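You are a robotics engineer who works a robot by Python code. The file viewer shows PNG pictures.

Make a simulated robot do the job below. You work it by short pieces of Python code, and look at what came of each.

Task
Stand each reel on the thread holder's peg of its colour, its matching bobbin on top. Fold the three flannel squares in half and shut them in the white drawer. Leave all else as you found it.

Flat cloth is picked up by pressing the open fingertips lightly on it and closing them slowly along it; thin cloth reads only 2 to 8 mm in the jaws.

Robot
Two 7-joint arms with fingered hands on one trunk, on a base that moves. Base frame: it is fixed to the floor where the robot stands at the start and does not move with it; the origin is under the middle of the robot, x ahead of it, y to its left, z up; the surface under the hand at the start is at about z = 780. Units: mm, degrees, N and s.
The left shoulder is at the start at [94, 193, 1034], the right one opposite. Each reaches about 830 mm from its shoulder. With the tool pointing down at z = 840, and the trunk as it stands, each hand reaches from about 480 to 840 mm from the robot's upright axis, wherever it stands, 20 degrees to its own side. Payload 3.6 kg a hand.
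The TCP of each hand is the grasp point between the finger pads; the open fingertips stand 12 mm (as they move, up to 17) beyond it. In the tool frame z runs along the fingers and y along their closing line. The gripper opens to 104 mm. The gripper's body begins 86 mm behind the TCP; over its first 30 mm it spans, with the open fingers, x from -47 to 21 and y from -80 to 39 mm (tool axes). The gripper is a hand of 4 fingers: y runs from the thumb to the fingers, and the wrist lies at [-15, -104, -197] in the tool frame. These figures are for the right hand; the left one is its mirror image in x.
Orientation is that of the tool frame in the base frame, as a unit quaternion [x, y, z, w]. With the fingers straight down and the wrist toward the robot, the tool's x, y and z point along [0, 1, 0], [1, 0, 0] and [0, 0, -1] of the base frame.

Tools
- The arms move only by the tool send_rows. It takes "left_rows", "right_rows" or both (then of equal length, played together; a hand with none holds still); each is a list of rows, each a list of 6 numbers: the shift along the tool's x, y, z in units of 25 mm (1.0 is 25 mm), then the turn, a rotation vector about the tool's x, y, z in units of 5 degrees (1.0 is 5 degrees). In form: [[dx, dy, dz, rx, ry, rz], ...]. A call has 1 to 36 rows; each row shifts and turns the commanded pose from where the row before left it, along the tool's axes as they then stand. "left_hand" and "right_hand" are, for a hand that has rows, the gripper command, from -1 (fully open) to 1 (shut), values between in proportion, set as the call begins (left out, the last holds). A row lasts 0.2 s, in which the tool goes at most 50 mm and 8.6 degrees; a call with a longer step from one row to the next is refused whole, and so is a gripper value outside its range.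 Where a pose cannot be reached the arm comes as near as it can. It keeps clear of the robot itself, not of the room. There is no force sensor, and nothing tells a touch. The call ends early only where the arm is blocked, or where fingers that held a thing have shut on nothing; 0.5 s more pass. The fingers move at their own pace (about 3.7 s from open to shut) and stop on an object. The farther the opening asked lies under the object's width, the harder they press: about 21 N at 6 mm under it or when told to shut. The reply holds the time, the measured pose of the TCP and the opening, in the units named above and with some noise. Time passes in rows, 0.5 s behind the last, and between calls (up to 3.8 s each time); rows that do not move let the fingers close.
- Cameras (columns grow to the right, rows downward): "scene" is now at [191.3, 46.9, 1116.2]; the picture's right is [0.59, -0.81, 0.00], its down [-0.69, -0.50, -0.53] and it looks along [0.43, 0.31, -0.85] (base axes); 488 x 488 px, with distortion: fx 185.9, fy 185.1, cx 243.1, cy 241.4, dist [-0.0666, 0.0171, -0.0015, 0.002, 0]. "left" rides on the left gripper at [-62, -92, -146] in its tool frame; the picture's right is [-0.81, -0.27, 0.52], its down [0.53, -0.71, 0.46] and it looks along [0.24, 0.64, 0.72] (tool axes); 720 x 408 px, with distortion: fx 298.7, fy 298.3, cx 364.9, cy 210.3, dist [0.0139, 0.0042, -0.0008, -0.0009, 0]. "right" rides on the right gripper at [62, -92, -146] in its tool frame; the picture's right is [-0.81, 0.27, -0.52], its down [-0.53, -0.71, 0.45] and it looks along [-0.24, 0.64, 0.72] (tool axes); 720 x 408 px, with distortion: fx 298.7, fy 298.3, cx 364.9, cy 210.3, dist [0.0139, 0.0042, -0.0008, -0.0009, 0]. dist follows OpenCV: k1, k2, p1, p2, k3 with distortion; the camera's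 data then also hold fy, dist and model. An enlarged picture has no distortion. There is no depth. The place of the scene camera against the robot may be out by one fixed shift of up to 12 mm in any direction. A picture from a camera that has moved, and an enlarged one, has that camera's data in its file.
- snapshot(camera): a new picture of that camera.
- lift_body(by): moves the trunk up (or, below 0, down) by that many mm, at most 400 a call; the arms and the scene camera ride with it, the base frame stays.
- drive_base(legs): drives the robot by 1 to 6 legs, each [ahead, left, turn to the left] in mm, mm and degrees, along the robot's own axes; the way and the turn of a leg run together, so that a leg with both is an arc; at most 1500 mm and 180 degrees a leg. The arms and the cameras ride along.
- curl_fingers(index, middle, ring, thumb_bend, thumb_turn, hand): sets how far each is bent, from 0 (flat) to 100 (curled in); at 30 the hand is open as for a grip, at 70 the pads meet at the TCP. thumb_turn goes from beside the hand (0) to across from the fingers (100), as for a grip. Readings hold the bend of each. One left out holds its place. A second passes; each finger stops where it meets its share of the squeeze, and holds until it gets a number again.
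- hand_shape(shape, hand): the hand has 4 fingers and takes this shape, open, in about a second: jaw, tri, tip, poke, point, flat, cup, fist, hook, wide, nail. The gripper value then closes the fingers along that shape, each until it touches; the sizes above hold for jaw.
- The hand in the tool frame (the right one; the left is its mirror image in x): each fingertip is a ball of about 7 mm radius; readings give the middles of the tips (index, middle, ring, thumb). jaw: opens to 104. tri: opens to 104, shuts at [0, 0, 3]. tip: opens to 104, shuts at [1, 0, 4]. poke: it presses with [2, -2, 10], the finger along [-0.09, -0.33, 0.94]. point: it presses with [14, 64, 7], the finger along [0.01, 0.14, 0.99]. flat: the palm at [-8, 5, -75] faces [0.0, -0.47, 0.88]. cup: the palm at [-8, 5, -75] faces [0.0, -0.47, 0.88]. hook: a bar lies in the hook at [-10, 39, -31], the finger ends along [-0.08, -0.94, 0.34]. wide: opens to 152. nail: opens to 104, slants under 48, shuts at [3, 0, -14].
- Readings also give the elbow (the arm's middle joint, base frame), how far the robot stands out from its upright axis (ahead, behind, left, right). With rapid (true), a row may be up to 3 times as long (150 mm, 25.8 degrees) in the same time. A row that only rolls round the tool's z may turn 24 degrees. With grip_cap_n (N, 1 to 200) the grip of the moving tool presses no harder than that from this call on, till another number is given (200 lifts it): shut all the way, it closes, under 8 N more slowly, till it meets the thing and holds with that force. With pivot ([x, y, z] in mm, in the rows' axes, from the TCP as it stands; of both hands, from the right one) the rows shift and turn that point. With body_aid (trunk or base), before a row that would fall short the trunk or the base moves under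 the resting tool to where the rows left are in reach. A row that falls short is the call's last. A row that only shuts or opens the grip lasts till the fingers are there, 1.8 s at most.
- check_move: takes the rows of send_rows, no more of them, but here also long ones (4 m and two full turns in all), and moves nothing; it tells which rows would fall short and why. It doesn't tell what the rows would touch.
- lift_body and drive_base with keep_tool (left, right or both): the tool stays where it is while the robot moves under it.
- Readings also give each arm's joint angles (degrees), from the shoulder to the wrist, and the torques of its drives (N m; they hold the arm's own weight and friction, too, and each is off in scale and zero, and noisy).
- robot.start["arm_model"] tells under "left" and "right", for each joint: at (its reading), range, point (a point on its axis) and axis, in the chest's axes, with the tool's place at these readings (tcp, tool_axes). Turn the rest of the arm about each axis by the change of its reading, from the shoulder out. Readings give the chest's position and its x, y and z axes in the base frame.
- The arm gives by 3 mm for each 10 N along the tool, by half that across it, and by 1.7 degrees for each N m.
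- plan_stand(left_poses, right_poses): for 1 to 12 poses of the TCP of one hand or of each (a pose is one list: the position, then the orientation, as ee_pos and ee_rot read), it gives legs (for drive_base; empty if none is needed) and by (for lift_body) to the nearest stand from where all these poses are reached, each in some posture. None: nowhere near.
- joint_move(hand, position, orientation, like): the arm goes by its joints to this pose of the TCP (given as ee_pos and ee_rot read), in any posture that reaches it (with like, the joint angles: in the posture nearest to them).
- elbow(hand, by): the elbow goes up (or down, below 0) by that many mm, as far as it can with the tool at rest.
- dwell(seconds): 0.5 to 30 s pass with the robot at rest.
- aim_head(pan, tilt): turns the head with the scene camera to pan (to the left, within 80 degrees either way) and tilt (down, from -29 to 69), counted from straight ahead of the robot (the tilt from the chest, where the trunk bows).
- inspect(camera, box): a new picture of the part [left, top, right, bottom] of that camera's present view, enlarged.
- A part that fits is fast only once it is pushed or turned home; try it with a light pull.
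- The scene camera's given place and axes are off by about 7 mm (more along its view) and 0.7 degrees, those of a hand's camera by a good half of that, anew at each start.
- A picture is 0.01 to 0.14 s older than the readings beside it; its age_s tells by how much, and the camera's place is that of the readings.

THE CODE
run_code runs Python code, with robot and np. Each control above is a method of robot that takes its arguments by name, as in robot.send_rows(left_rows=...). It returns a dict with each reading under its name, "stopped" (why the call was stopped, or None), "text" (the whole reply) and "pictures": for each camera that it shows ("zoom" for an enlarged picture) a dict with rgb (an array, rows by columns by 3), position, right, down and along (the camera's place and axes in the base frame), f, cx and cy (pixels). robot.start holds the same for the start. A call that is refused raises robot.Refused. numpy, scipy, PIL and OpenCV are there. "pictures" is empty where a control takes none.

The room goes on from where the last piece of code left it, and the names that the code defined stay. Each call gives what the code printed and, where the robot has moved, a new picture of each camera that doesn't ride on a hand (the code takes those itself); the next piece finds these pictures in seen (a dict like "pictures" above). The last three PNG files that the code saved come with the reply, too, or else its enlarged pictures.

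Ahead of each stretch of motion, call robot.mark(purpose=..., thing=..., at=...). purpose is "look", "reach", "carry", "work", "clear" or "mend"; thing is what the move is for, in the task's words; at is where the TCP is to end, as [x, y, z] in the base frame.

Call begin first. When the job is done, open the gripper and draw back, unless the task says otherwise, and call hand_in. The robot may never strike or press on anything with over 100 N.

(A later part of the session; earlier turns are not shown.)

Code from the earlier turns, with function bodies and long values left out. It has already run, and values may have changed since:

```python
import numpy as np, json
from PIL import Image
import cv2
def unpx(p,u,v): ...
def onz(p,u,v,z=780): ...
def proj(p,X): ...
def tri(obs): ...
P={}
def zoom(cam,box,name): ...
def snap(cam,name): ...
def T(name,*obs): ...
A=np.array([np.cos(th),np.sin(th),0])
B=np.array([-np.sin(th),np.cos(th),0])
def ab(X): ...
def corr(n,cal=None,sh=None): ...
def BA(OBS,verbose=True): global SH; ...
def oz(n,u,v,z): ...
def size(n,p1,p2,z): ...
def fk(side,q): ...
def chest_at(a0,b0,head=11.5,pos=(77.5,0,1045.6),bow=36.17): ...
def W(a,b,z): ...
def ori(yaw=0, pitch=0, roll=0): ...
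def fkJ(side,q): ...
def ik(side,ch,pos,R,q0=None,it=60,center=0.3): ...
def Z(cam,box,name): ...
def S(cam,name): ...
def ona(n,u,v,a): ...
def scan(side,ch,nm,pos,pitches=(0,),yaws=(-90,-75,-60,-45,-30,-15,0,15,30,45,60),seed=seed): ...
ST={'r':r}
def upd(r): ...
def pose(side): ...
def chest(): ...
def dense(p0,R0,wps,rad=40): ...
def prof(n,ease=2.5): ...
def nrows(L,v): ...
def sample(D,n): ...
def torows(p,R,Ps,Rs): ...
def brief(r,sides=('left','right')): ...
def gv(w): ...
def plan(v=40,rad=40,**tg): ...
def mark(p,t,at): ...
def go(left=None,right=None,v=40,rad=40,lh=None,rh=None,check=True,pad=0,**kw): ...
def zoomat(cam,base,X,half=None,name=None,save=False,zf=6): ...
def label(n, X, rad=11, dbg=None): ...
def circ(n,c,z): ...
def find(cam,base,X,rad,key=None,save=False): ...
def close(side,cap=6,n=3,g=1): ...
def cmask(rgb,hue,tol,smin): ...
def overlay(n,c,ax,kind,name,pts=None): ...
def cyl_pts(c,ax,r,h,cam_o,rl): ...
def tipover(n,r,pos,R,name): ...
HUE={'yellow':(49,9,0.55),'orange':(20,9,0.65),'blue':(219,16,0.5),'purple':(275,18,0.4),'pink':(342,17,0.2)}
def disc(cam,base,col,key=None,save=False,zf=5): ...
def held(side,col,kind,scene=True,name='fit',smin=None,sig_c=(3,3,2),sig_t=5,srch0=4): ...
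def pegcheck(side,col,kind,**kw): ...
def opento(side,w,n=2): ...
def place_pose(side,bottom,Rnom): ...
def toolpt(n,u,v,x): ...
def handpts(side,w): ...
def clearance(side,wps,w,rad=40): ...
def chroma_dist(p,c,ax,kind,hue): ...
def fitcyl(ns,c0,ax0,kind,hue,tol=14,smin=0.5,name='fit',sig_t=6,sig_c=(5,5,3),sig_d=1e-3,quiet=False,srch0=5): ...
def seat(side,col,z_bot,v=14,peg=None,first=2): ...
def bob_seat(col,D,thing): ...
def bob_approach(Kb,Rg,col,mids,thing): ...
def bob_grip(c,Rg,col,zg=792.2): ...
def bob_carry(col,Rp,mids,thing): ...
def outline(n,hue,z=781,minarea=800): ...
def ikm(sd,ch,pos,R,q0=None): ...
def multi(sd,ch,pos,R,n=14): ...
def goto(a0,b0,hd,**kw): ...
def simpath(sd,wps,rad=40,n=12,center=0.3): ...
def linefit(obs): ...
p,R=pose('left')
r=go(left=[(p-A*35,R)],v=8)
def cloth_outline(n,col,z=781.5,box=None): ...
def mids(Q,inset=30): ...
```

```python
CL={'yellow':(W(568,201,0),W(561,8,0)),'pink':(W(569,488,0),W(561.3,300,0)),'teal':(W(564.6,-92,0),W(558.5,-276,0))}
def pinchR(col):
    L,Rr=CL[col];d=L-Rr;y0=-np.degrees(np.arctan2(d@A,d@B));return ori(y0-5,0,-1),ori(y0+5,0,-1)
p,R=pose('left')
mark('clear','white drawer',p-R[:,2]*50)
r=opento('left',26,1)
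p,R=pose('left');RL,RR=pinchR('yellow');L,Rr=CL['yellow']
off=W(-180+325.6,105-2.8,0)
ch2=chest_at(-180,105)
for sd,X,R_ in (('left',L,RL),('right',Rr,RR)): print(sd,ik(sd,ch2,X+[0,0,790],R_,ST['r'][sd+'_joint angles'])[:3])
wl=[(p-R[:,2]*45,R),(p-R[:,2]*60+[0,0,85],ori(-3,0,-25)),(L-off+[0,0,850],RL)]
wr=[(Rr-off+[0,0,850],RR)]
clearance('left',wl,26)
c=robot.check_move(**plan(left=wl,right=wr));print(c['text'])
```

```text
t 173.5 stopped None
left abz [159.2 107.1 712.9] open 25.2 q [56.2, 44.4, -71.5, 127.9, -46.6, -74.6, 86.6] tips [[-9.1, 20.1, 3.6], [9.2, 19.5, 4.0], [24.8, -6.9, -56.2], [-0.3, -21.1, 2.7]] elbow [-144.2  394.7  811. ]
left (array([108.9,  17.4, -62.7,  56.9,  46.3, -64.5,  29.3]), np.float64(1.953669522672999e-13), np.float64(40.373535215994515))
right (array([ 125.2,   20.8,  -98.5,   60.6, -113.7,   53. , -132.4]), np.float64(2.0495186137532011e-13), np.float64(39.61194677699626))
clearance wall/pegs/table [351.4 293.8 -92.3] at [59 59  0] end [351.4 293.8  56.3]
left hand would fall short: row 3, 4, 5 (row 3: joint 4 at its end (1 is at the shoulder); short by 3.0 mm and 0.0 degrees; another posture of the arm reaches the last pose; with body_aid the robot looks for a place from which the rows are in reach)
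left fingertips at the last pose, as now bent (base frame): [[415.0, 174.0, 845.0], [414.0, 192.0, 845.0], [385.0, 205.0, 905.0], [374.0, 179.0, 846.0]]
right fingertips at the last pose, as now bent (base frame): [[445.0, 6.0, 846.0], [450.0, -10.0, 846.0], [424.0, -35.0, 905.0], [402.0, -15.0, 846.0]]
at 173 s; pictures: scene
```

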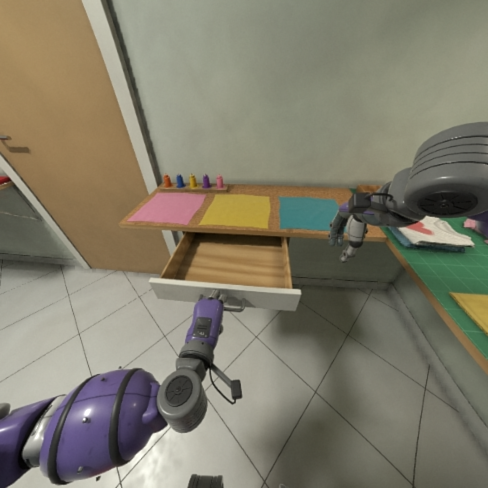

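```python
wl=[(p-R[:,2]*24,R),(p-R[:,2]*24+[0,0,75]+A*4,ori(-3,0,-22)),(W(270,104,850),ori(-6,0,-8)),(L-off+[0,0,850],RL)]
uu,X,sl=dense(*pose('left'),wl,25);Q=handpts('left',28);o=[]
for i in range(0,600,10):
    Gp=X[i]+Q[:,:3]@sl(uu[i]).as_matrix().T;a_=Gp@A;z_=Gp[:,2]
    o.append((np.min(np.hypot(np.maximum(0,np.maximum(193-a_,a_-208)),np.maximum(0,z_-754))-Q[:,3]),np.min(np.hypot(a_-156,z_-714.5)-4.5-Q[:,3])))
print(np.array(o).min(0))
r=go(left=wl,right=wr,v=40,rad=25,lh=gv(48),rh=gv(48))
mark('reach','yellow flannel square',(L+Rr)/2+[0,0,791])
r=goto(-180,105,11.5);brief(r)
S('left','l8');S('right','e16');S('scene','s13')
```

```text
[7.  7.3]
CHECK: left hand would fall short: row 4 (row 4: joint 4 at its end (1 is at the shoulder); short by 5.0 mm and 1.0 degrees; another posture of the arm reaches the last pose; with body_aid the robot looks for a place from which the rows are in reach)
left fingertips at the last pose, as now bent (base frame): [[416.0, 174.0, 845.0], [414.0, 191.0, 845.0], [385.0, 205.0, 905.0], [374.0, 179.0, 846.0]]
right fingertips at the last pose, as now bent (base frame): [[445.0, 6.0, 846.0], [451.0, -10.0, 846.0], [424.0, -35.0, 905.0], [402.0, -15.0, 846.0]]
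Traceback (most recent call last):
  File "code66", line 8, in <module>
    r=go(left=wl,right=wr,v=40,rad=25,lh=gv(48),rh=gv(48))
  File "code15", line 8, in go
    print('CHECK:',c['text']);raise RuntimeError('not in reach')
                              ^^^^^^^^^^^^^^^^^^^^^^^^^^^^^^^^^^
RuntimeError: not in reach
at 173 s; pictures: scene
```

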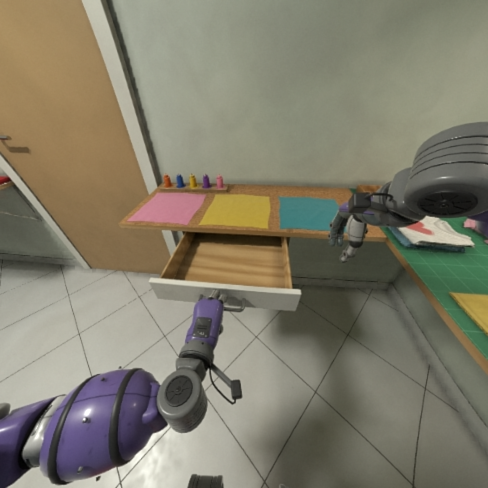

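```python
def drawer_clear(sd,wps,w,rad=25,af=193):
    uu,X,sl=dense(*pose(sd),wps,rad);Q=handpts(sd,w);o=[]
    for i in range(0,600,6):
        Gp=X[i]+Q[:,:3]@sl(uu[i]).as_matrix().T;a_=Gp@A;z_=Gp[:,2];b_=Gp@B
        o.append((np.min(np.hypot(np.maximum(0,np.maximum(af-a_,a_-af-15)),np.maximum(0,z_-754))-Q[:,3]),np.min(np.hypot(a_-af+37,z_-714.5)-4.5-Q[:,3]),
                  np.min(np.hypot(np.maximum(0,422-a_),np.maximum(0,np.maximum(z_-780,756-z_)))-Q[:,3]),
                  np.min(np.hypot(np.maximum(0,np.minimum(287-b_,b_+71)),np.maximum(0,z_-747))-Q[:,3])))
    print(sd,'clear of front/bar/table/sides',np.array(o).min(0))
for db,tl,up in [(0,-12,62),(-20,-15,62),(-30,-15,62)]:
    wl=[(p-R[:,2]*24,R),(p-R[:,2]*24+[0,0,up]-A*2+B*db,ori(0,0,tl)),(W(240,104+db/2,825),ori(-4,0,-4)),(L-off+[0,0,850],RL)]
    drawer_clear('left',wl,40)
    ok='every row is in reach' in robot.check_move(**plan(v=40,rad=25,left=wl,right=wr))['text'];print(db,ok)
```

```text
left clear of front/bar/table/sides [ 2.5 13.3 53.3 92.7]
0 True
left clear of front/bar/table/sides [ 2.5 13.3 53.3 92.7]
-20 True
left clear of front/bar/table/sides [ 2.5 13.3 53.3 92.7]
-30 True
at 173 s; pictures: scene
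```

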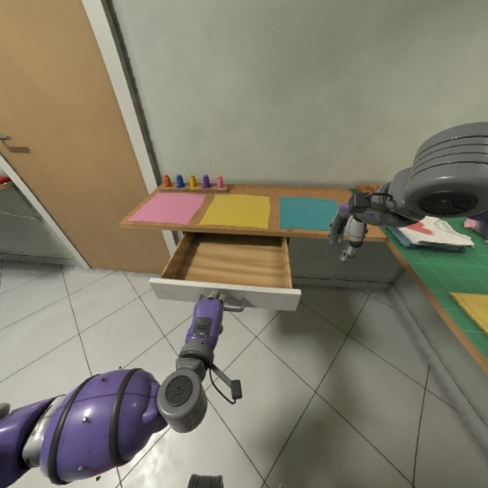

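```python
wl=[(p-R[:,2]*24,R),(p-R[:,2]*24+[0,0,64]-A*2,ori(0,0,-12)),(W(240,104,828),ori(-4,0,-4)),(L-off+[0,0,850],RL)]
r=go(left=wl,right=wr,v=40,rad=25,lh=gv(48),rh=gv(48))
mark('reach','yellow flannel square',(L+Rr)/2+[0,0,791])
r=goto(-180,105,11.5);brief(r)
S('left','l8');S('right','e16');S('scene','s13');zoomat('scene','s13',W(450,105,760),zf=2.5,save=True)
```

```text
t 177.3 stopped None
left abz [422.6  98.9 848.9] open 45.5 q [108.8, 12.4, -46.8, 56.4, 37.5, -75.0, 22.3] tips [[-9.5, 30.8, 3.8], [9.0, 31.1, 2.9], [24.8, -6.9, -56.2], [0.8, -33.2, 2.9]] elbow [ 66.1 244.7 962. ]
right abz [414.9 -93.5 850.4] open 47.2 q [126.2, 22.0, -87.9, 61.7, -115.6, 62.6, -137.3] tips [[9.5, 31.4, 4.3], [-7.8, 31.3, 3.5], [-25.0, -6.6, -54.7], [0.4, -32.3, 3.2]] elbow [  69.3 -276.4 1037. ]
leg [146.4 101.8  -0.5] now [-180.7  102.6] 11.3 None
t 179.2 stopped None
left abz [567.8 190.1 847.9] open 45.5 q [108.8, 12.3, -46.8, 56.2, 37.5, -74.9, 22.3] tips [[-9.5, 30.8, 3.8], [9.0, 31.1, 2.9], [24.8, -6.9, -56.2], [0.8, -33.2, 2.9]] elbow [212.9 339.4 962. ]
right abz [557.8  -2.3 849.5] open 47.2 q [126.1, 22.1, -87.9, 61.8, -115.8, 62.3, -137.2] tips [[9.5, 31.4, 4.3], [-7.8, 31.3, 3.5], [-25.0, -6.6, -54.7], [0.4, -32.3, 3.2]] elbow [ 209.8 -182.5 1036. ]
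at 179 s; pictures: scene, e16.png, s13.png, z135.png
```

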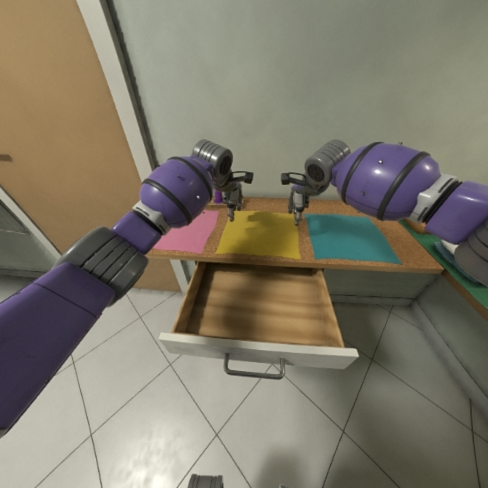

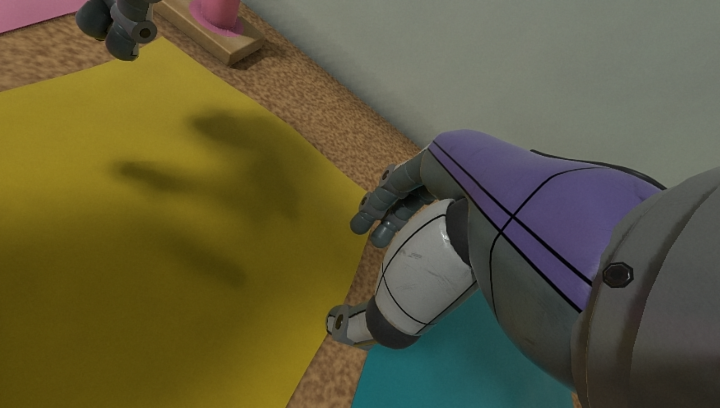

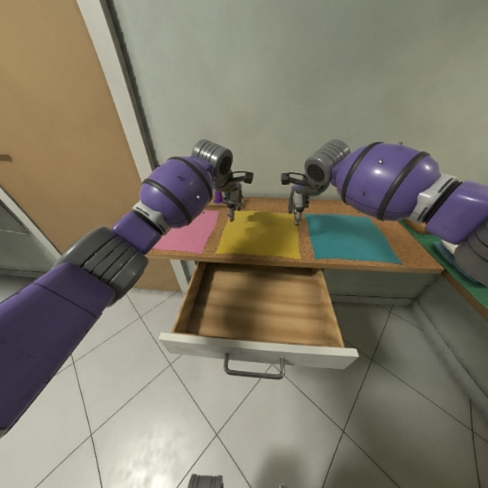

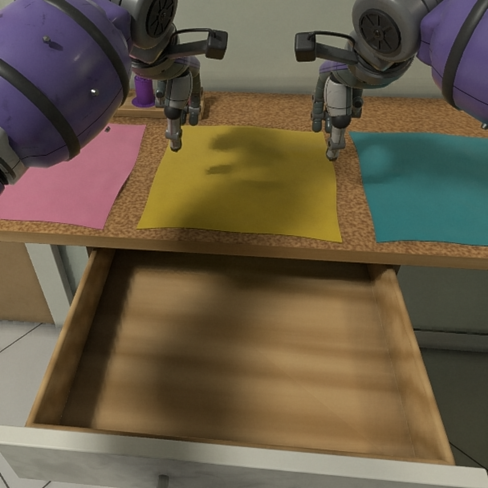

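```python
tq0={sd:np.array(ST['r'][sd+'_joint torques']) for sd in('left','right')}
zp=790.3
Lp=L+[0,0,zp]+A*0.7;Rp=Rr+[0,0,zp]+A*0.5
r=go(left=[(Lp+[0,0,25],RL),(Lp,RL)],right=[(Rp+[0,0,25],RR),(Rp,RR)],v=14)
for sd in('left','right'): print(sd,np.round(np.array(r[sd+'_joint torques'])-tq0[sd],1))
S('left','l9');S('right','e17');zoomat('right','e17',pose('right')[0],zf=3,save=True);zoomat('left','l9',pose('left')[0],zf=3,save=True)
```

```text
t 180.9 stopped None
left abz [568.4 200.7 792.8] open 45.7 q [103.3, 13.2, -47.1, 55.5, 35.5, -69.1, 22.2] tips [[-9.5, 30.8, 3.8], [9.0, 31.1, 2.9], [24.8, -6.9, -56.2], [0.8, -33.2, 2.9]] elbow [203.7 344.3 934. ]
right abz [561.1   8.1 792.2] open 47.2 q [120.9, 19.7, -89.7, 58.5, -119.0, 56.7, -135.7] tips [[9.5, 31.4, 4.3], [-7.8, 31.3, 3.5], [-25.0, -6.6, -54.7], [0.4, -32.3, 3.2]] elbow [ 212.6 -168.8 1008. ]
left [-2.4 -0.3 -0.7 -1.2  0.1 -0.5 -0.2]
right [-1.  -0.4 -0.9 -0.1  0.1  0.2 -0.1]
at 181 s; pictures: scene, e17.png, z136.png, z137.png
```

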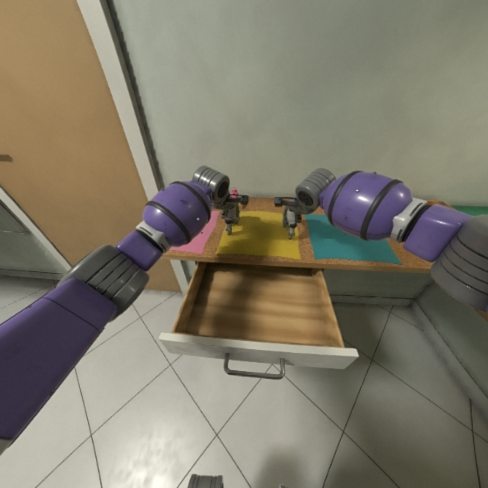

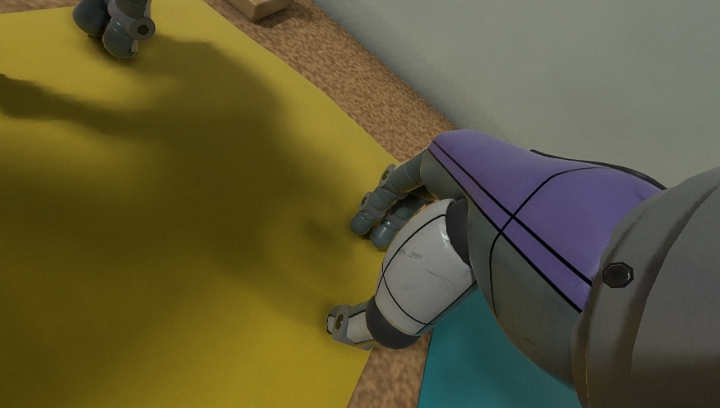

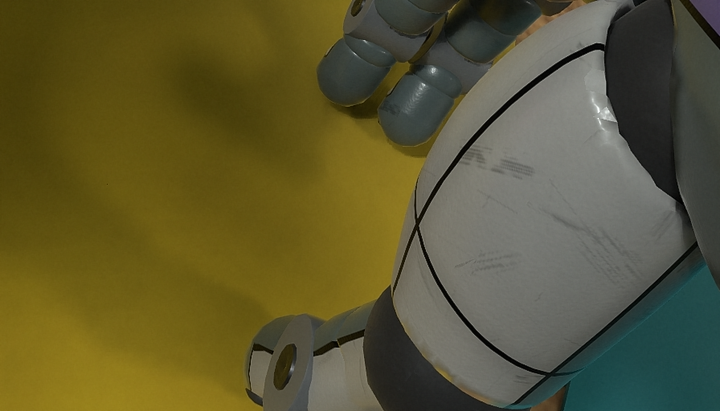

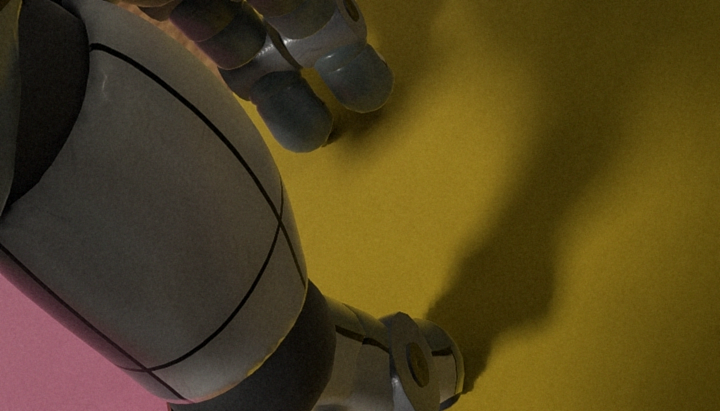

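```python
mark('work','yellow flannel square',(Lp+Rp)/2)
rows=[[0,0,0.03,0,0,0]]+[[0]*6]*9
r=upd(robot.send_rows(left_rows=rows,right_rows=rows,left_hand=1,right_hand=1,grip_cap_n=20));brief(r)
for sd in('left','right'): print(sd,np.round(np.array(r[sd+'_joint torques'])-tq0[sd],1))
S('left','l10');S('right','e18');S('scene','s14');zoomat('scene','s14',W(562,105,790),zf=4.5,save=True)
```

```text
t 185.8 stopped None
left abz [568.3 200.7 790.1] open 0.0 q [103.1, 13.2, -47.1, 55.6, 35.4, -69.0, 22.3] tips [[-9.6, -2.7, 1.6], [9.5, -6.4, 0.4], [25.0, -3.2, -66.1], [-0.3, -2.4, 0.0]] elbow [203.7 344.3 933. ]
right abz [560.6   8.1 790.2] open 0.0 q [120.8, 19.9, -89.7, 58.9, -119.2, 56.6, -135.3] tips [[7.1, -3.4, 1.9], [-9.7, -6.8, 0.8], [-26.1, -4.2, -65.7], [1.0, -8.8, 1.0]] elbow [ 212.4 -169.8 1007. ]
left [-0.8  0.2 -0.1  0.3 -0.1 -0.1 -0.1]
right [-0.9 -0.4 -0.7  0.4  0.1  0.3 -0. ]
at 186 s; pictures: scene, e18.png, s14.png, z138.png
```

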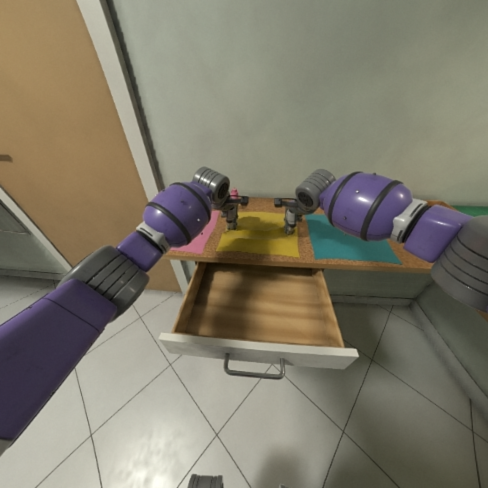

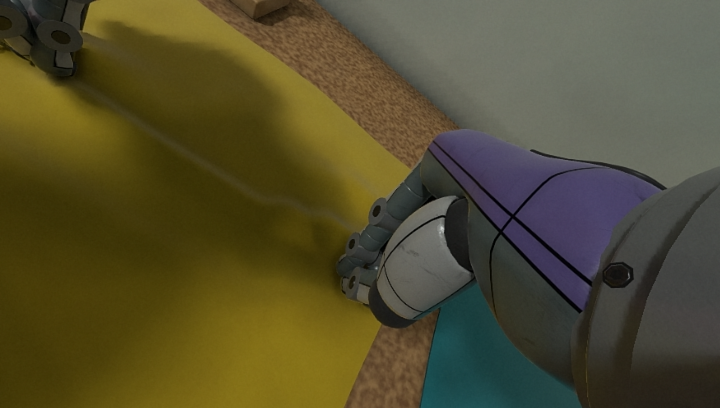

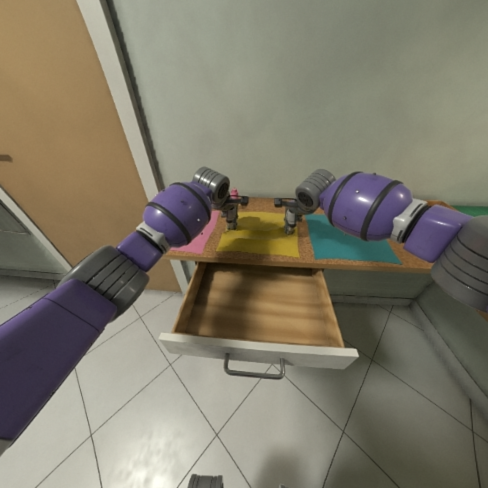

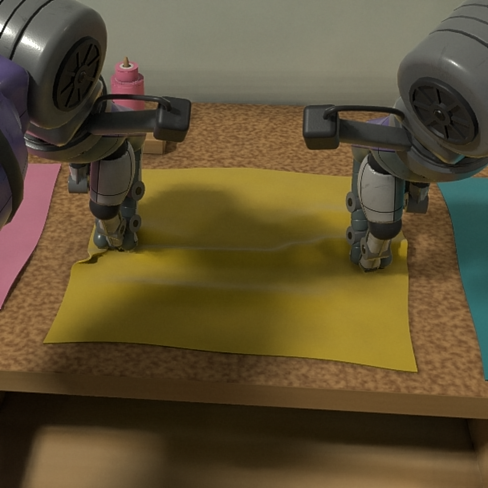

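```python
for nm,u,v in [('FL',46,343),('FR',417,371),('near mid',230,352),('far mid',240,169)]: print(nm,ab(oz('z138',u,v,781.5)))
zoomat('right','e18',pose('right')[0],zf=4,save=True);zoomat('left','l10',pose('left')[0],zf=4,save=True);zoomat('right','e18',pose('left')[0],zf=5,save=True)
```

```text
FL [450.6 236.4 781.5]
FR [441.8 -10.3 781.5]
near mid [450.9 111.5 781.5]
far mid [689.4 107.9 781.5]
at 186 s; pictures: z139.png, z140.png, z141.png
```

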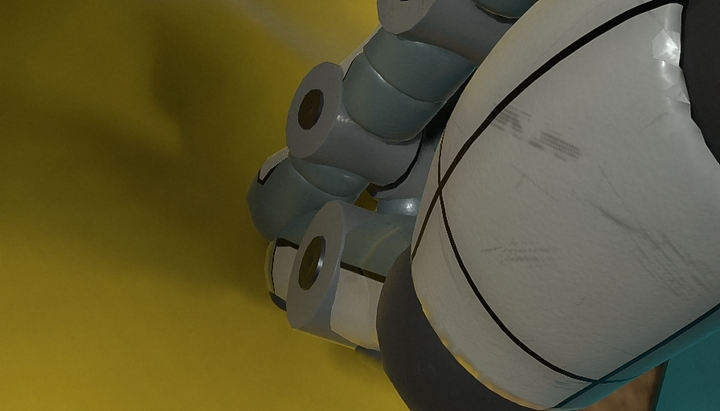

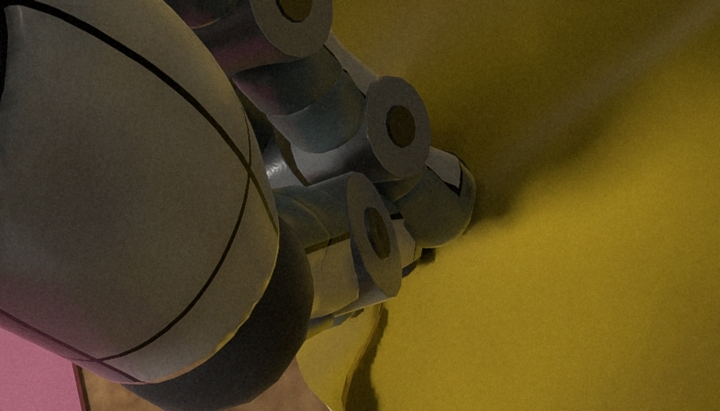

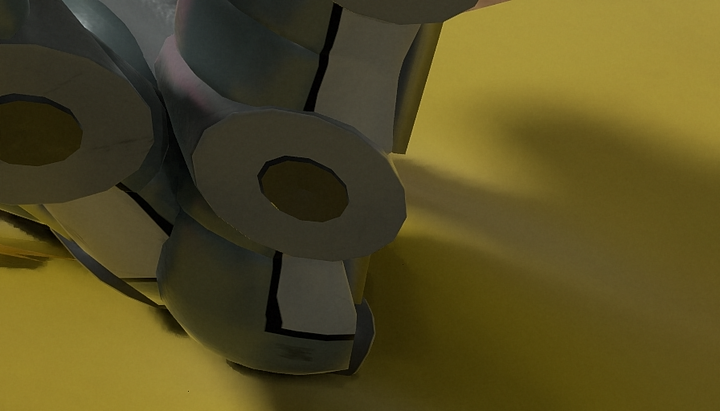

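```python
def tiltof(R): return np.degrees(np.arcsin(-R[2,1])).round(2),np.degrees(np.arcsin(R[2,0])).round(2)
print([tiltof(pose(sd)[1]) for sd in('left','right')])
mark('mend','yellow flannel square',(Lp+Rp)/2)
def pinchR(col,t=1.0):
    L,Rr=CL[col];d=L-Rr;y0=-np.degrees(np.arctan2(d@A,d@B));return ori(y0-5,0,t),ori(y0+5,0,t)
RL,RR=pinchR('yellow',1.0)
L2=L+A*4.5;R2_=Rr+A*4.0
r=go(left=[(L+[0,0,801],RL),(L2+[0,0,803],RL)],right=[(Rr+[0,0,801],RR),(R2_+[0,0,803],RR)],v=10,lh=gv(62),rh=gv(62),pad=8)
tq0={sd:np.array(ST['r'][sd+'_joint torques']) for sd in('left','right')}
print([tiltof(pose(sd)[1]) for sd in('left','right')])
r=go(left=[(L2+[0,0,789.3],RL)],right=[(R2_+[0,0,789.3],RR)],v=6)
print([tiltof(pose(sd)[1]) for sd in('left','right')])
for sd in('left','right'): print(sd,np.round(np.array(r[sd+'_joint torques'])-tq0[sd],1))
S('left','l11');S('right','e19');S('scene','s15')
zoomat('scene','s15',W(562,105,790),zf=4.5,save=True,name='k0');zoomat('right','e19',pose('left')[0],zf=4,save=True);zoomat('left','l11',pose('right')[0],zf=4,save=True)
```

```text
[(np.float64(-0.89), np.float64(0.05)), (np.float64(-0.99), np.float64(0.04))]
t 187.9 stopped None
left abz [571.6 200.5 802.5] open 62.8 q [105.9, 11.5, -46.5, 51.2, 37.0, -70.5, 20.2] tips [[-8.8, 38.7, 4.5], [9.5, 38.3, 3.6], [25.8, -7.9, -55.3], [0.2, -39.4, 2.6]] elbow [209.2 336.  947. ]
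right abz [564.4   8.2 801.6] open 60.1 q [122.0, 17.8, -88.8, 54.5, -115.7, 58.5, -139.6] tips [[9.1, 36.5, 4.0], [-9.2, 38.6, 3.7], [-24.5, -6.6, -56.1], [0.3, -39.1, 2.3]] elbow [ 215.6 -159.2 1014. ]
[(np.float64(0.9), np.float64(-0.21)), (np.float64(0.91), np.float64(-0.13))]
t 189.0 stopped None
left abz [573.1 200.6 792.6] open 62.6 q [105.3, 11.1, -46.8, 50.1, 36.2, -68.9, 20.0] tips [[-8.8, 38.7, 4.5], [9.5, 38.3, 3.6], [25.8, -7.9, -55.3], [0.2, -39.4, 2.6]] elbow [208.6 333.1 944. ]
right abz [565.3   7.9 792.3] open 60.1 q [121.0, 17.5, -89.1, 53.7, -116.3, 57.2, -139.5] tips [[9.1, 36.5, 4.0], [-9.2, 38.6, 3.7], [-24.5, -6.6, -56.1], [0.3, -39.1, 2.3]] elbow [ 215. -157. 1009.]
[(np.float64(0.56), np.float64(0.26)), (np.float64(0.66), np.float64(-0.08))]
left [-5.5 -0.8 -0.9 -2.1  0.2 -0.6  0. ]
right [-1.6 -0.1 -1.   0.1  0.1  0.2 -0. ]
at 189 s; pictures: scene, k0.png, z142.png, z143.png
```

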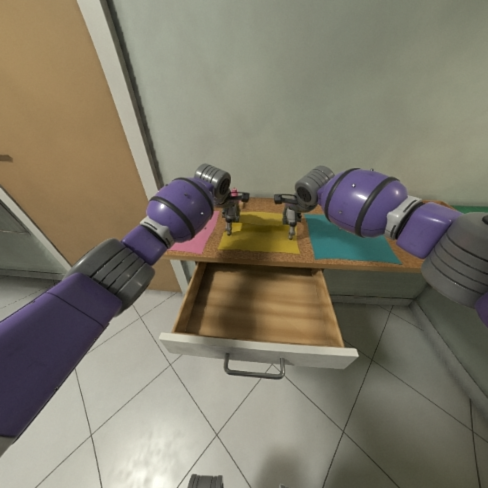

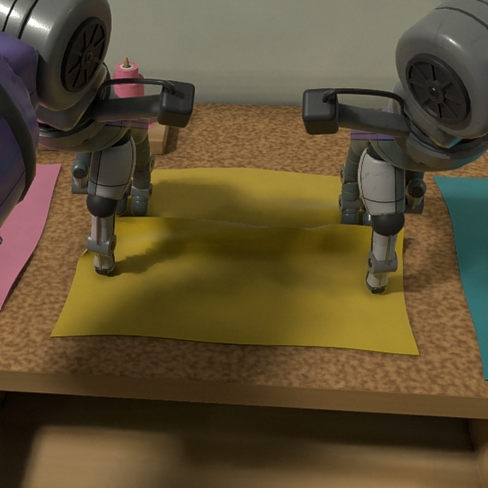

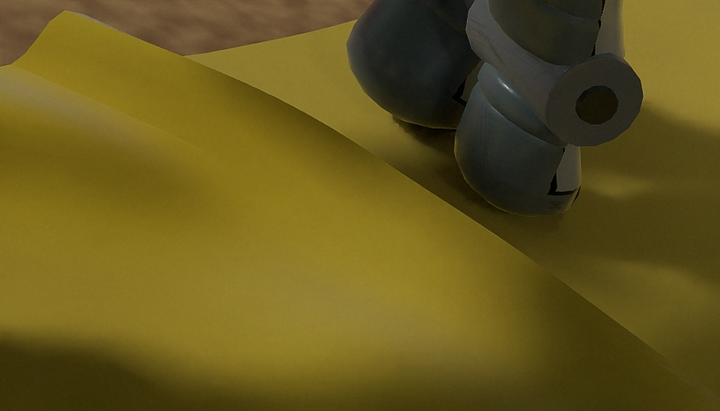

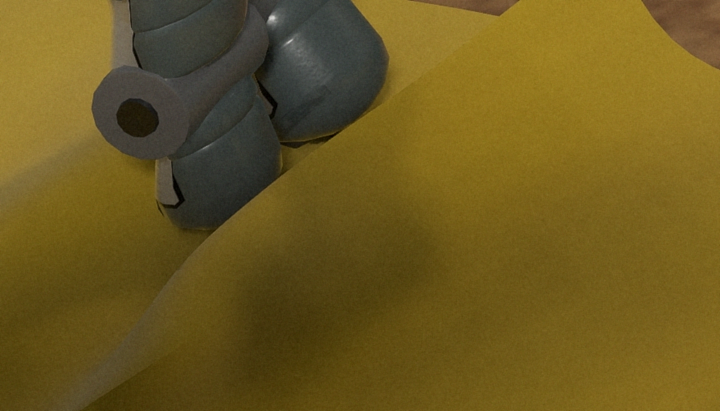

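```python
for nm,u,v in [('FL',52,336),('FR',418,354),('near mid',230,342),('near L',95,335),('near R',385,350),('far mid',240,169),('far L',160,169),('far R',335,176)]: print(nm,ab(oz('k0',u,v,781.5)))
def onb(n,u,v,b):
    o,d=unpx(corr(n),u,v);return o+d*(b-o@B)/(d@B)
print('crest left end',ab(onb('z142',65,12,232)),'right end',ab(onb('z143',600,-30,-22)))
print('crest line',linefit([('k0',200,222),('z142',420,175)]),linefit([('k0',130,218),('z142',200,58)]),linefit([('k0',345,226),('z143',350,120)]))
```

```text
FL [458.1 233.8 781.5]
FR [458.3 -13.7 781.5]
near mid [460.9 111.6 781.5]
near L [461.3 204.4 781.5]
near R [460.6   7.7 781.5]
far mid [690.2 107.7 781.5]
far L [685.3 179.1 781.5]
far R [683.9  24.1 781.5]
crest left end [587.8 232.  783.4] right end [586.5 -22.  791.3]
crest line (array([598. , 785.5]), array([0., 0.])) (array([584.6, 795.8]), array([-0., -0.])) (array([593.3, 790.3]), array([0., 0.]))
at 189 s; pictures: none, as the robot has not moved
```

```python
def both_grip(g,cap,n=1,dz=0):
    rows=[[0,0,dz/25,0,0,0]]+[[0]*6]*(n-1)
    r=upd(robot.send_rows(left_rows=rows,right_rows=rows,left_hand=g,right_hand=g,grip_cap_n=cap));brief(r);return r
def edges(n,col,bs):
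    Q=cloth_outline(n,col);o=[]
    for b_ in bs:
        t=Q[abs(Q[:,1]-b_)<3,0];o.append((b_,float(t.min().round(1)),float(t.max().round(1))))
    print(o)
edges('k0','yellow',(200,170,110,40,10))
r=both_grip(gv(36),6)
S('left','l12');S('right','e20');S('scene','s16')
zoomat('scene','s16',W(562,105,790),zf=4.5,save=True,name='k1');zoomat('right','e20',pose('left')[0],zf=3,save=True);zoomat('left','l12',pose('right')[0],zf=3,save=True)
edges('k1','yellow',(200,170,110,40,10))
```

```text
[(200, 461.4, 754.8), (170, 461.6, 686.1), (110, 458.8, 691.9), (40, 460.3, 686.1), (10, 457.7, 635.4)]
t 190.8 stopped stopped in row 1 (left hand): the held thing left the tool; the commanded pose is now the measured one
left abz [573.8 200.8 792.6] open 36.9 q [105.2, 11.2, -46.7, 50.3, 36.2, -68.9, 20.0] tips [[-9.1, 24.9, 4.4], [9.0, 24.4, 3.2], [25.8, -7.9, -55.3], [0.4, -25.6, 3.5]] elbow [208.8 334.1 943. ]
right abz [566.1   7.5 792.5] open 35.5 q [121.1, 17.7, -89.1, 54.0, -116.5, 57.1, -139.4] tips [[8.6, 26.7, 3.7], [-9.0, 25.1, 4.4], [-25.1, -6.6, -55.0], [0.0, -25.1, 3.3]] elbow [ 214.8 -158.  1009. ]
[(200, 461.2, 750.0), (170, 462.4, 678.4), (110, 459.0, 682.6), (40, 460.2, 675.5), (10, 458.1, 624.3)]
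at 191 s; pictures: scene, k1.png, z144.png, z145.png
```

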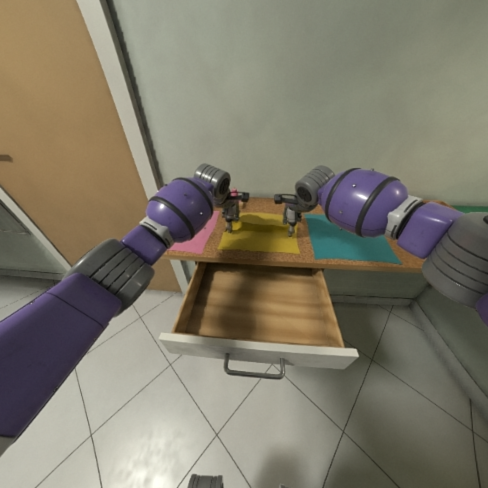

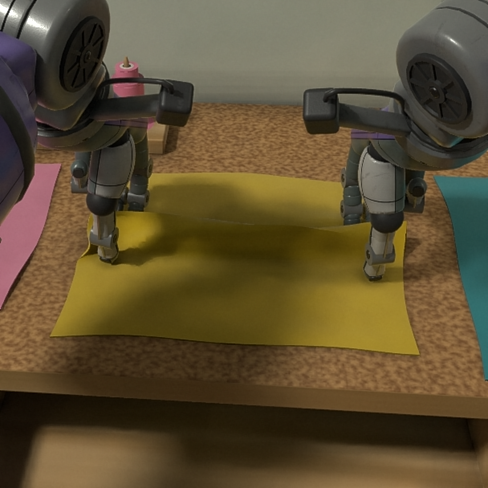

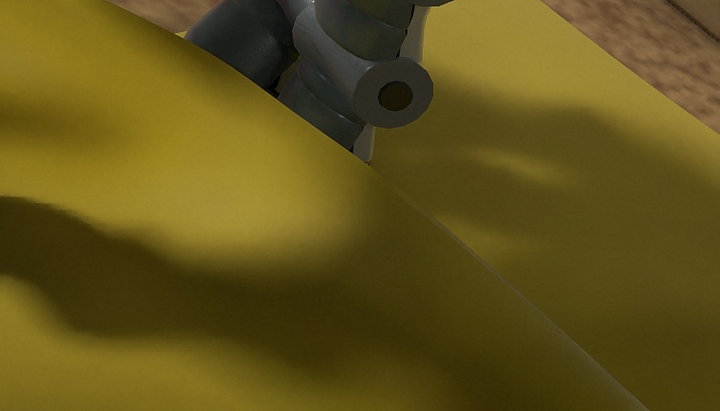

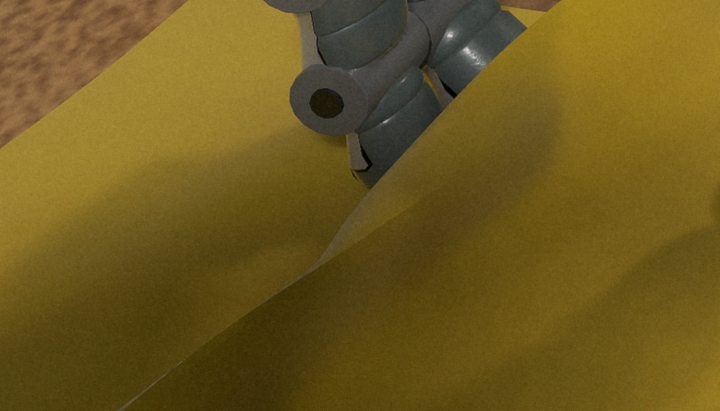

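```python
def shiftrows(sd,steps):
    p,R=pose(sd);Ps=p+np.cumsum(np.array(steps),0);return torows(p,R,Ps,[R]*len(Ps))
def st(d,n=8,dz=3.0): return [-A*d/n+np.array([0,0,-dz*(i==0)]) for i in range(n)]+[np.zeros(3)]*2
r=upd(robot.send_rows(left_rows=shiftrows('left',st(18)),right_rows=shiftrows('right',st(14)),left_hand=1,right_hand=1,grip_cap_n=6));brief(r)
print([tiltof(pose(sd)[1]) for sd in('left','right')])
S('left','l13');S('right','e21');S('scene','s17')
zoomat('scene','s17',W(562,105,790),zf=4.5,save=True,name='k2');zoomat('right','e21',pose('right')[0],zf=3,save=True);zoomat('left','l13',pose('left')[0],zf=3,save=True)
edges('k2','yellow',(200,170,110,40,10))
```

```text
t 193.3 stopped None
left abz [557.  200.5 792.2] open 4.9 q [102.2, 14.1, -46.6, 59.0, 35.3, -72.1, 23.2] tips [[-9.3, 15.4, 2.8], [8.7, 13.5, 4.6], [25.2, -7.0, -58.8], [-1.4, -1.7, 3.3]] elbow [201.8 349.7 929. ]
right abz [553.2   8.4 792.1] open 5.4 q [121.1, 20.4, -89.6, 60.2, -118.2, 58.2, -135.5] tips [[9.3, 10.8, 4.2], [-7.7, 20.5, 3.0], [-24.7, -6.9, -58.6], [-1.2, 0.0, 2.4]] elbow [ 211.8 -172.7 1009. ]
[(np.float64(0.32), np.float64(0.17)), (np.float64(0.32), np.float64(0.04))]
[(200, 461.4, 627.6), (170, 462.5, 663.7), (110, 459.1, 669.5), (40, 460.3, 662.8), (10, 457.7, 582.0)]
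at 193 s; pictures: scene, k2.png, z146.png, z147.png
```

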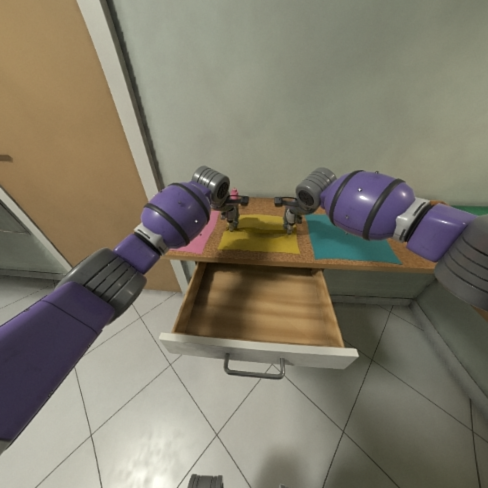

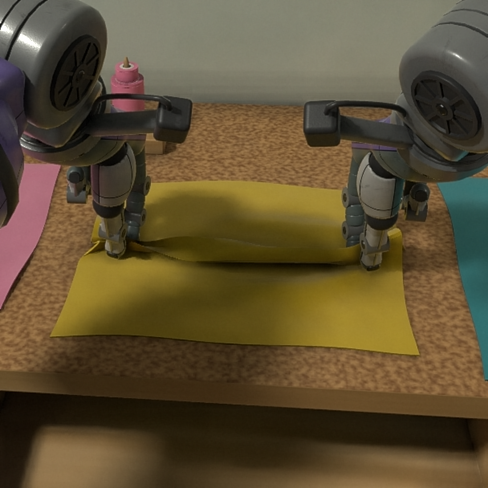

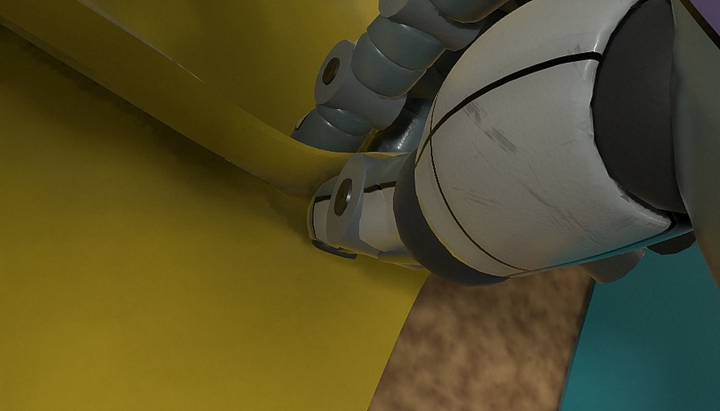

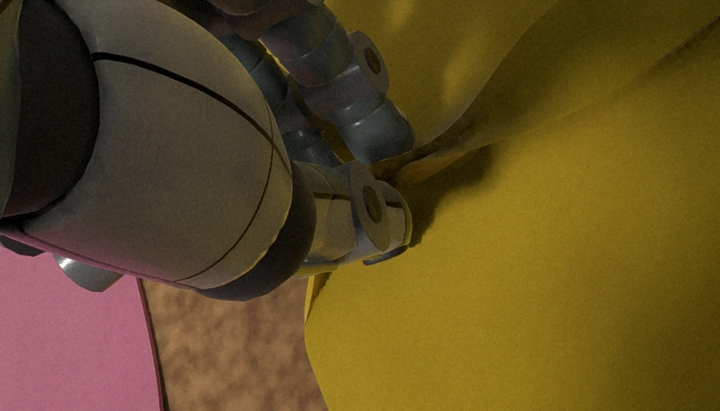

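```python
mark('work','yellow flannel square',W(470,105,915))
pl,Rl=pose('left');pr,Rr_=pose('right')
RL0,RR0=ori(-5,0,0),ori(5,0,0)
half=np.linalg.norm(pl-pr)/2;print(half)
r=go(left=[(pl+[0,0,122],Rl),(W(470,108+half,918),RL0)],right=[(pr+[0,0,122],Rr_),(W(470,108-half,918),RR0)],v=20,rad=25,grip_cap_n=8)
S('left','l14');S('right','e22');S('scene','s18')
zoomat('scene','s18',W(470,108,850),zf=3,save=True,name='k3')
```

```text
96.0615167483837
t 196.5 stopped None
left abz [469.6 204.3 915.7] open 0.0 q [105.3, 22.4, -42.2, 89.5, 39.6, -98.5, 35.4] tips [[-9.1, 14.0, 2.6], [9.3, 11.9, 4.4], [25.5, -3.2, -65.9], [-1.1, 0.7, 2.7]] elbow [196.6 394.7 950. ]
right abz [469.8  11.2 915. ] open 3.4 q [132.8, 32.4, -85.8, 88.7, -113.8, 75.3, -126.3] tips [[9.9, 10.9, 4.0], [-8.4, 16.7, 1.8], [-25.2, -3.5, -65.4], [-2.3, 1.4, 2.2]] elbow [ 186.1 -233.8 1070. ]
at 197 s; pictures: scene, e22.png, s18.png, k3.png
```

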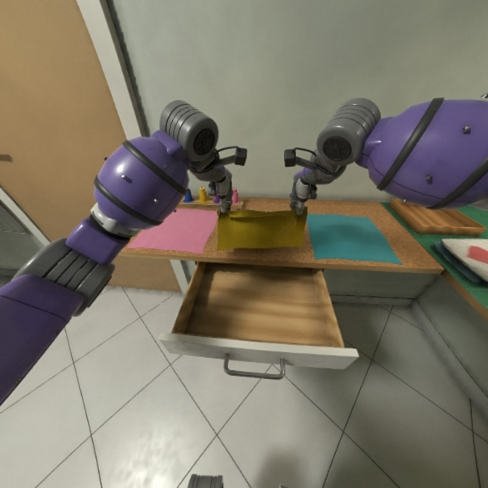

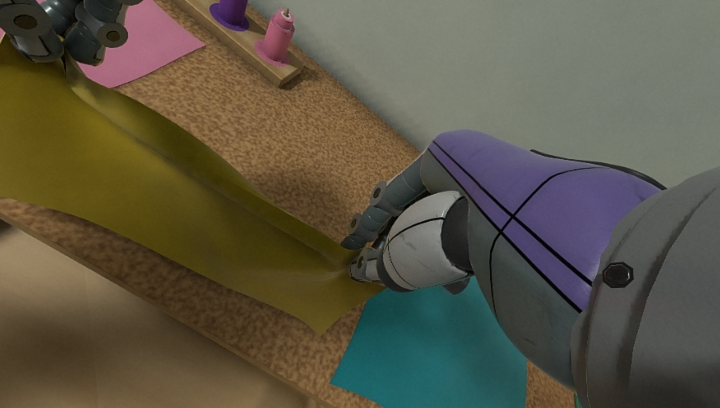

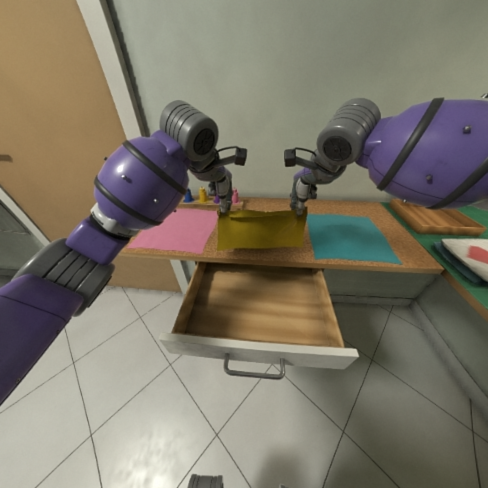

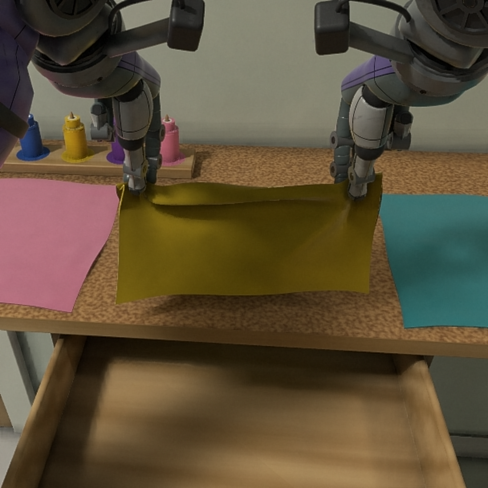

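```python
X,e=tri([(corr('k3'),370,291),(corr('e22'),319,333)]);print('near right corner',ab(X),e)
Image.fromarray(P['l14']['rgb']).save('l14.png')
zoomat('right','e22',X,zf=3,save=True);zoomat('left','l14',W(460,230,810),zf=3,save=True)
```

```text
near right corner [461.  -17.3 805.8] [1.9, 1.9]
at 198 s; pictures: l14.png, z148.png, z149.png
```

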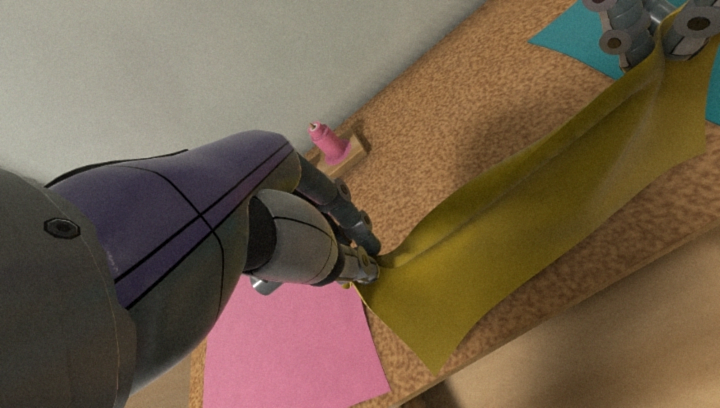

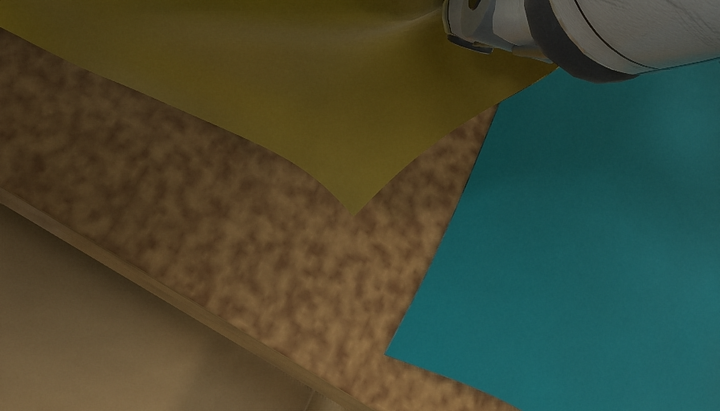

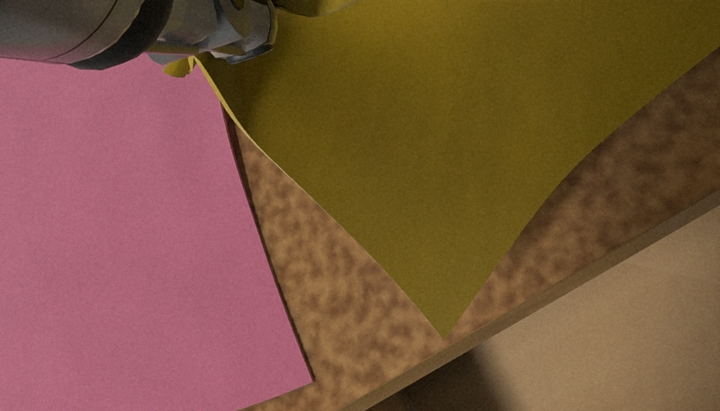

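```python
mark('carry','yellow flannel square',W(286,108,701))
def lay_wps(path,half,bc=108,RL0=RL0,RR0=RR0):
    return dict(left=[(W(a,bc+half,z),RL0) for a,z in path],right=[(W(a,bc-half,z),RR0) for a,z in path])
path=[(408,905),(402,802),(364,783),(286,702)]
w=lay_wps(path,half)
for sd in w: drawer_clear(sd,w[sd],8,15)
r=go(**w,v=17,rad=15)
S('left','l15');S('right','e23');S('scene','s19')
zoomat('scene','s19',W(330,108,700),zf=2.6,save=True,name='k4')
```

```text
left clear of front/bar/table/sides [18.  74.  13.1 42.4]
right clear of front/bar/table/sides [18.  74.  13.1 42.4]
t 203.0 stopped None
left abz [285.8 203.8 701.7] open 0.0 q [65.6, 39.4, -51.4, 129.0, 18.6, -89.6, 56.3] tips [[-9.1, 14.0, 2.6], [9.3, 11.9, 4.4], [25.5, -3.2, -65.9], [-1.1, 0.7, 2.7]] elbow [ 53.7 474.8 823. ]
right abz [285.4  12.4 703.6] open 3.4 q [108.8, 45.2, -100.0, 128.3, -150.9, 76.8, -91.6] tips [[9.9, 10.9, 4.0], [-8.4, 16.7, 1.8], [-25.2, -3.5, -65.4], [-2.3, 1.4, 2.2]] elbow [ 137.5 -292.3  960. ]
at 203 s; pictures: scene, e23.png, s19.png, k4.png
```

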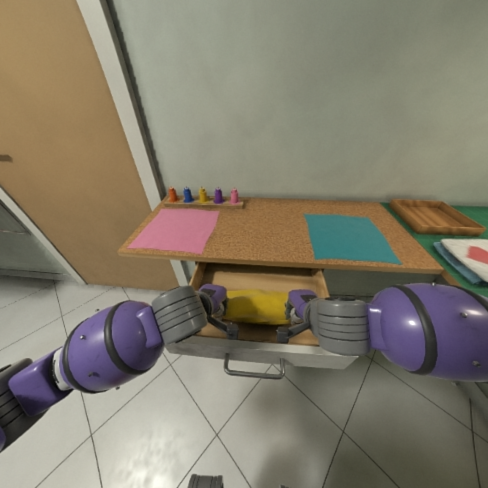

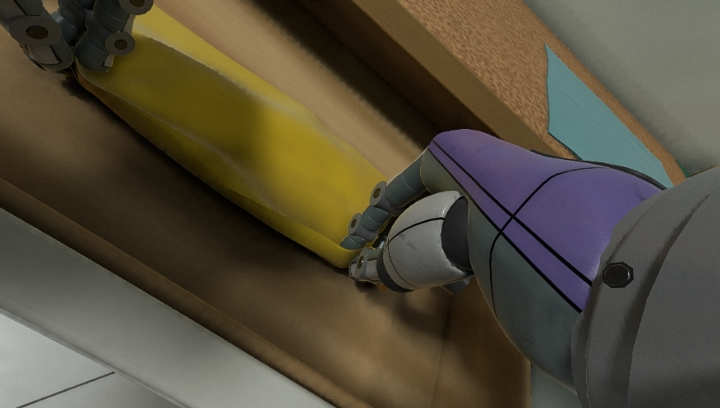

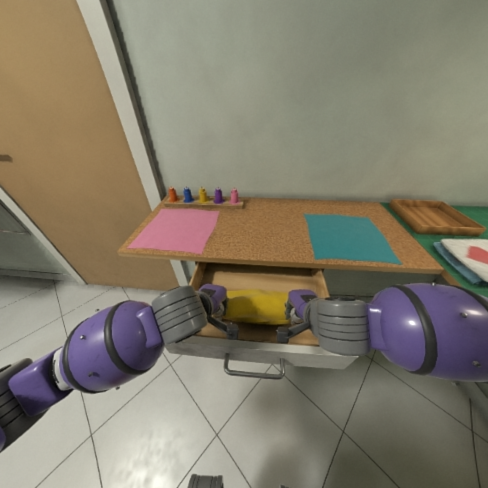

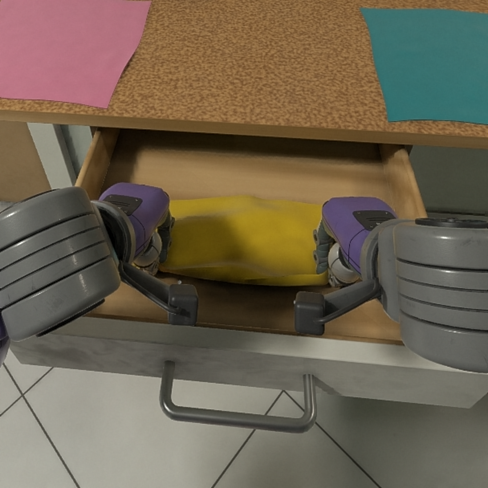

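```python
for u,v in [(180,200),(240,196),(320,205),(240,283)]: print(ab(oz('k4',u,v,686)))
zoomat('scene','s19',W(350,108,690),zf=6,save=True,name='k5');zoomat('right','e23',W(380,130,690),zf=2.5,save=True);zoomat('left','l15',W(380,90,690),zf=2.5,save=True)
```

```text
[379.1 186.4 686. ]
[390.5 113.3 686. ]
[384.9  16.4 686. ]
[281.5 109.8 686. ]
at 203 s; pictures: k5.png, z150.png, z151.png
```

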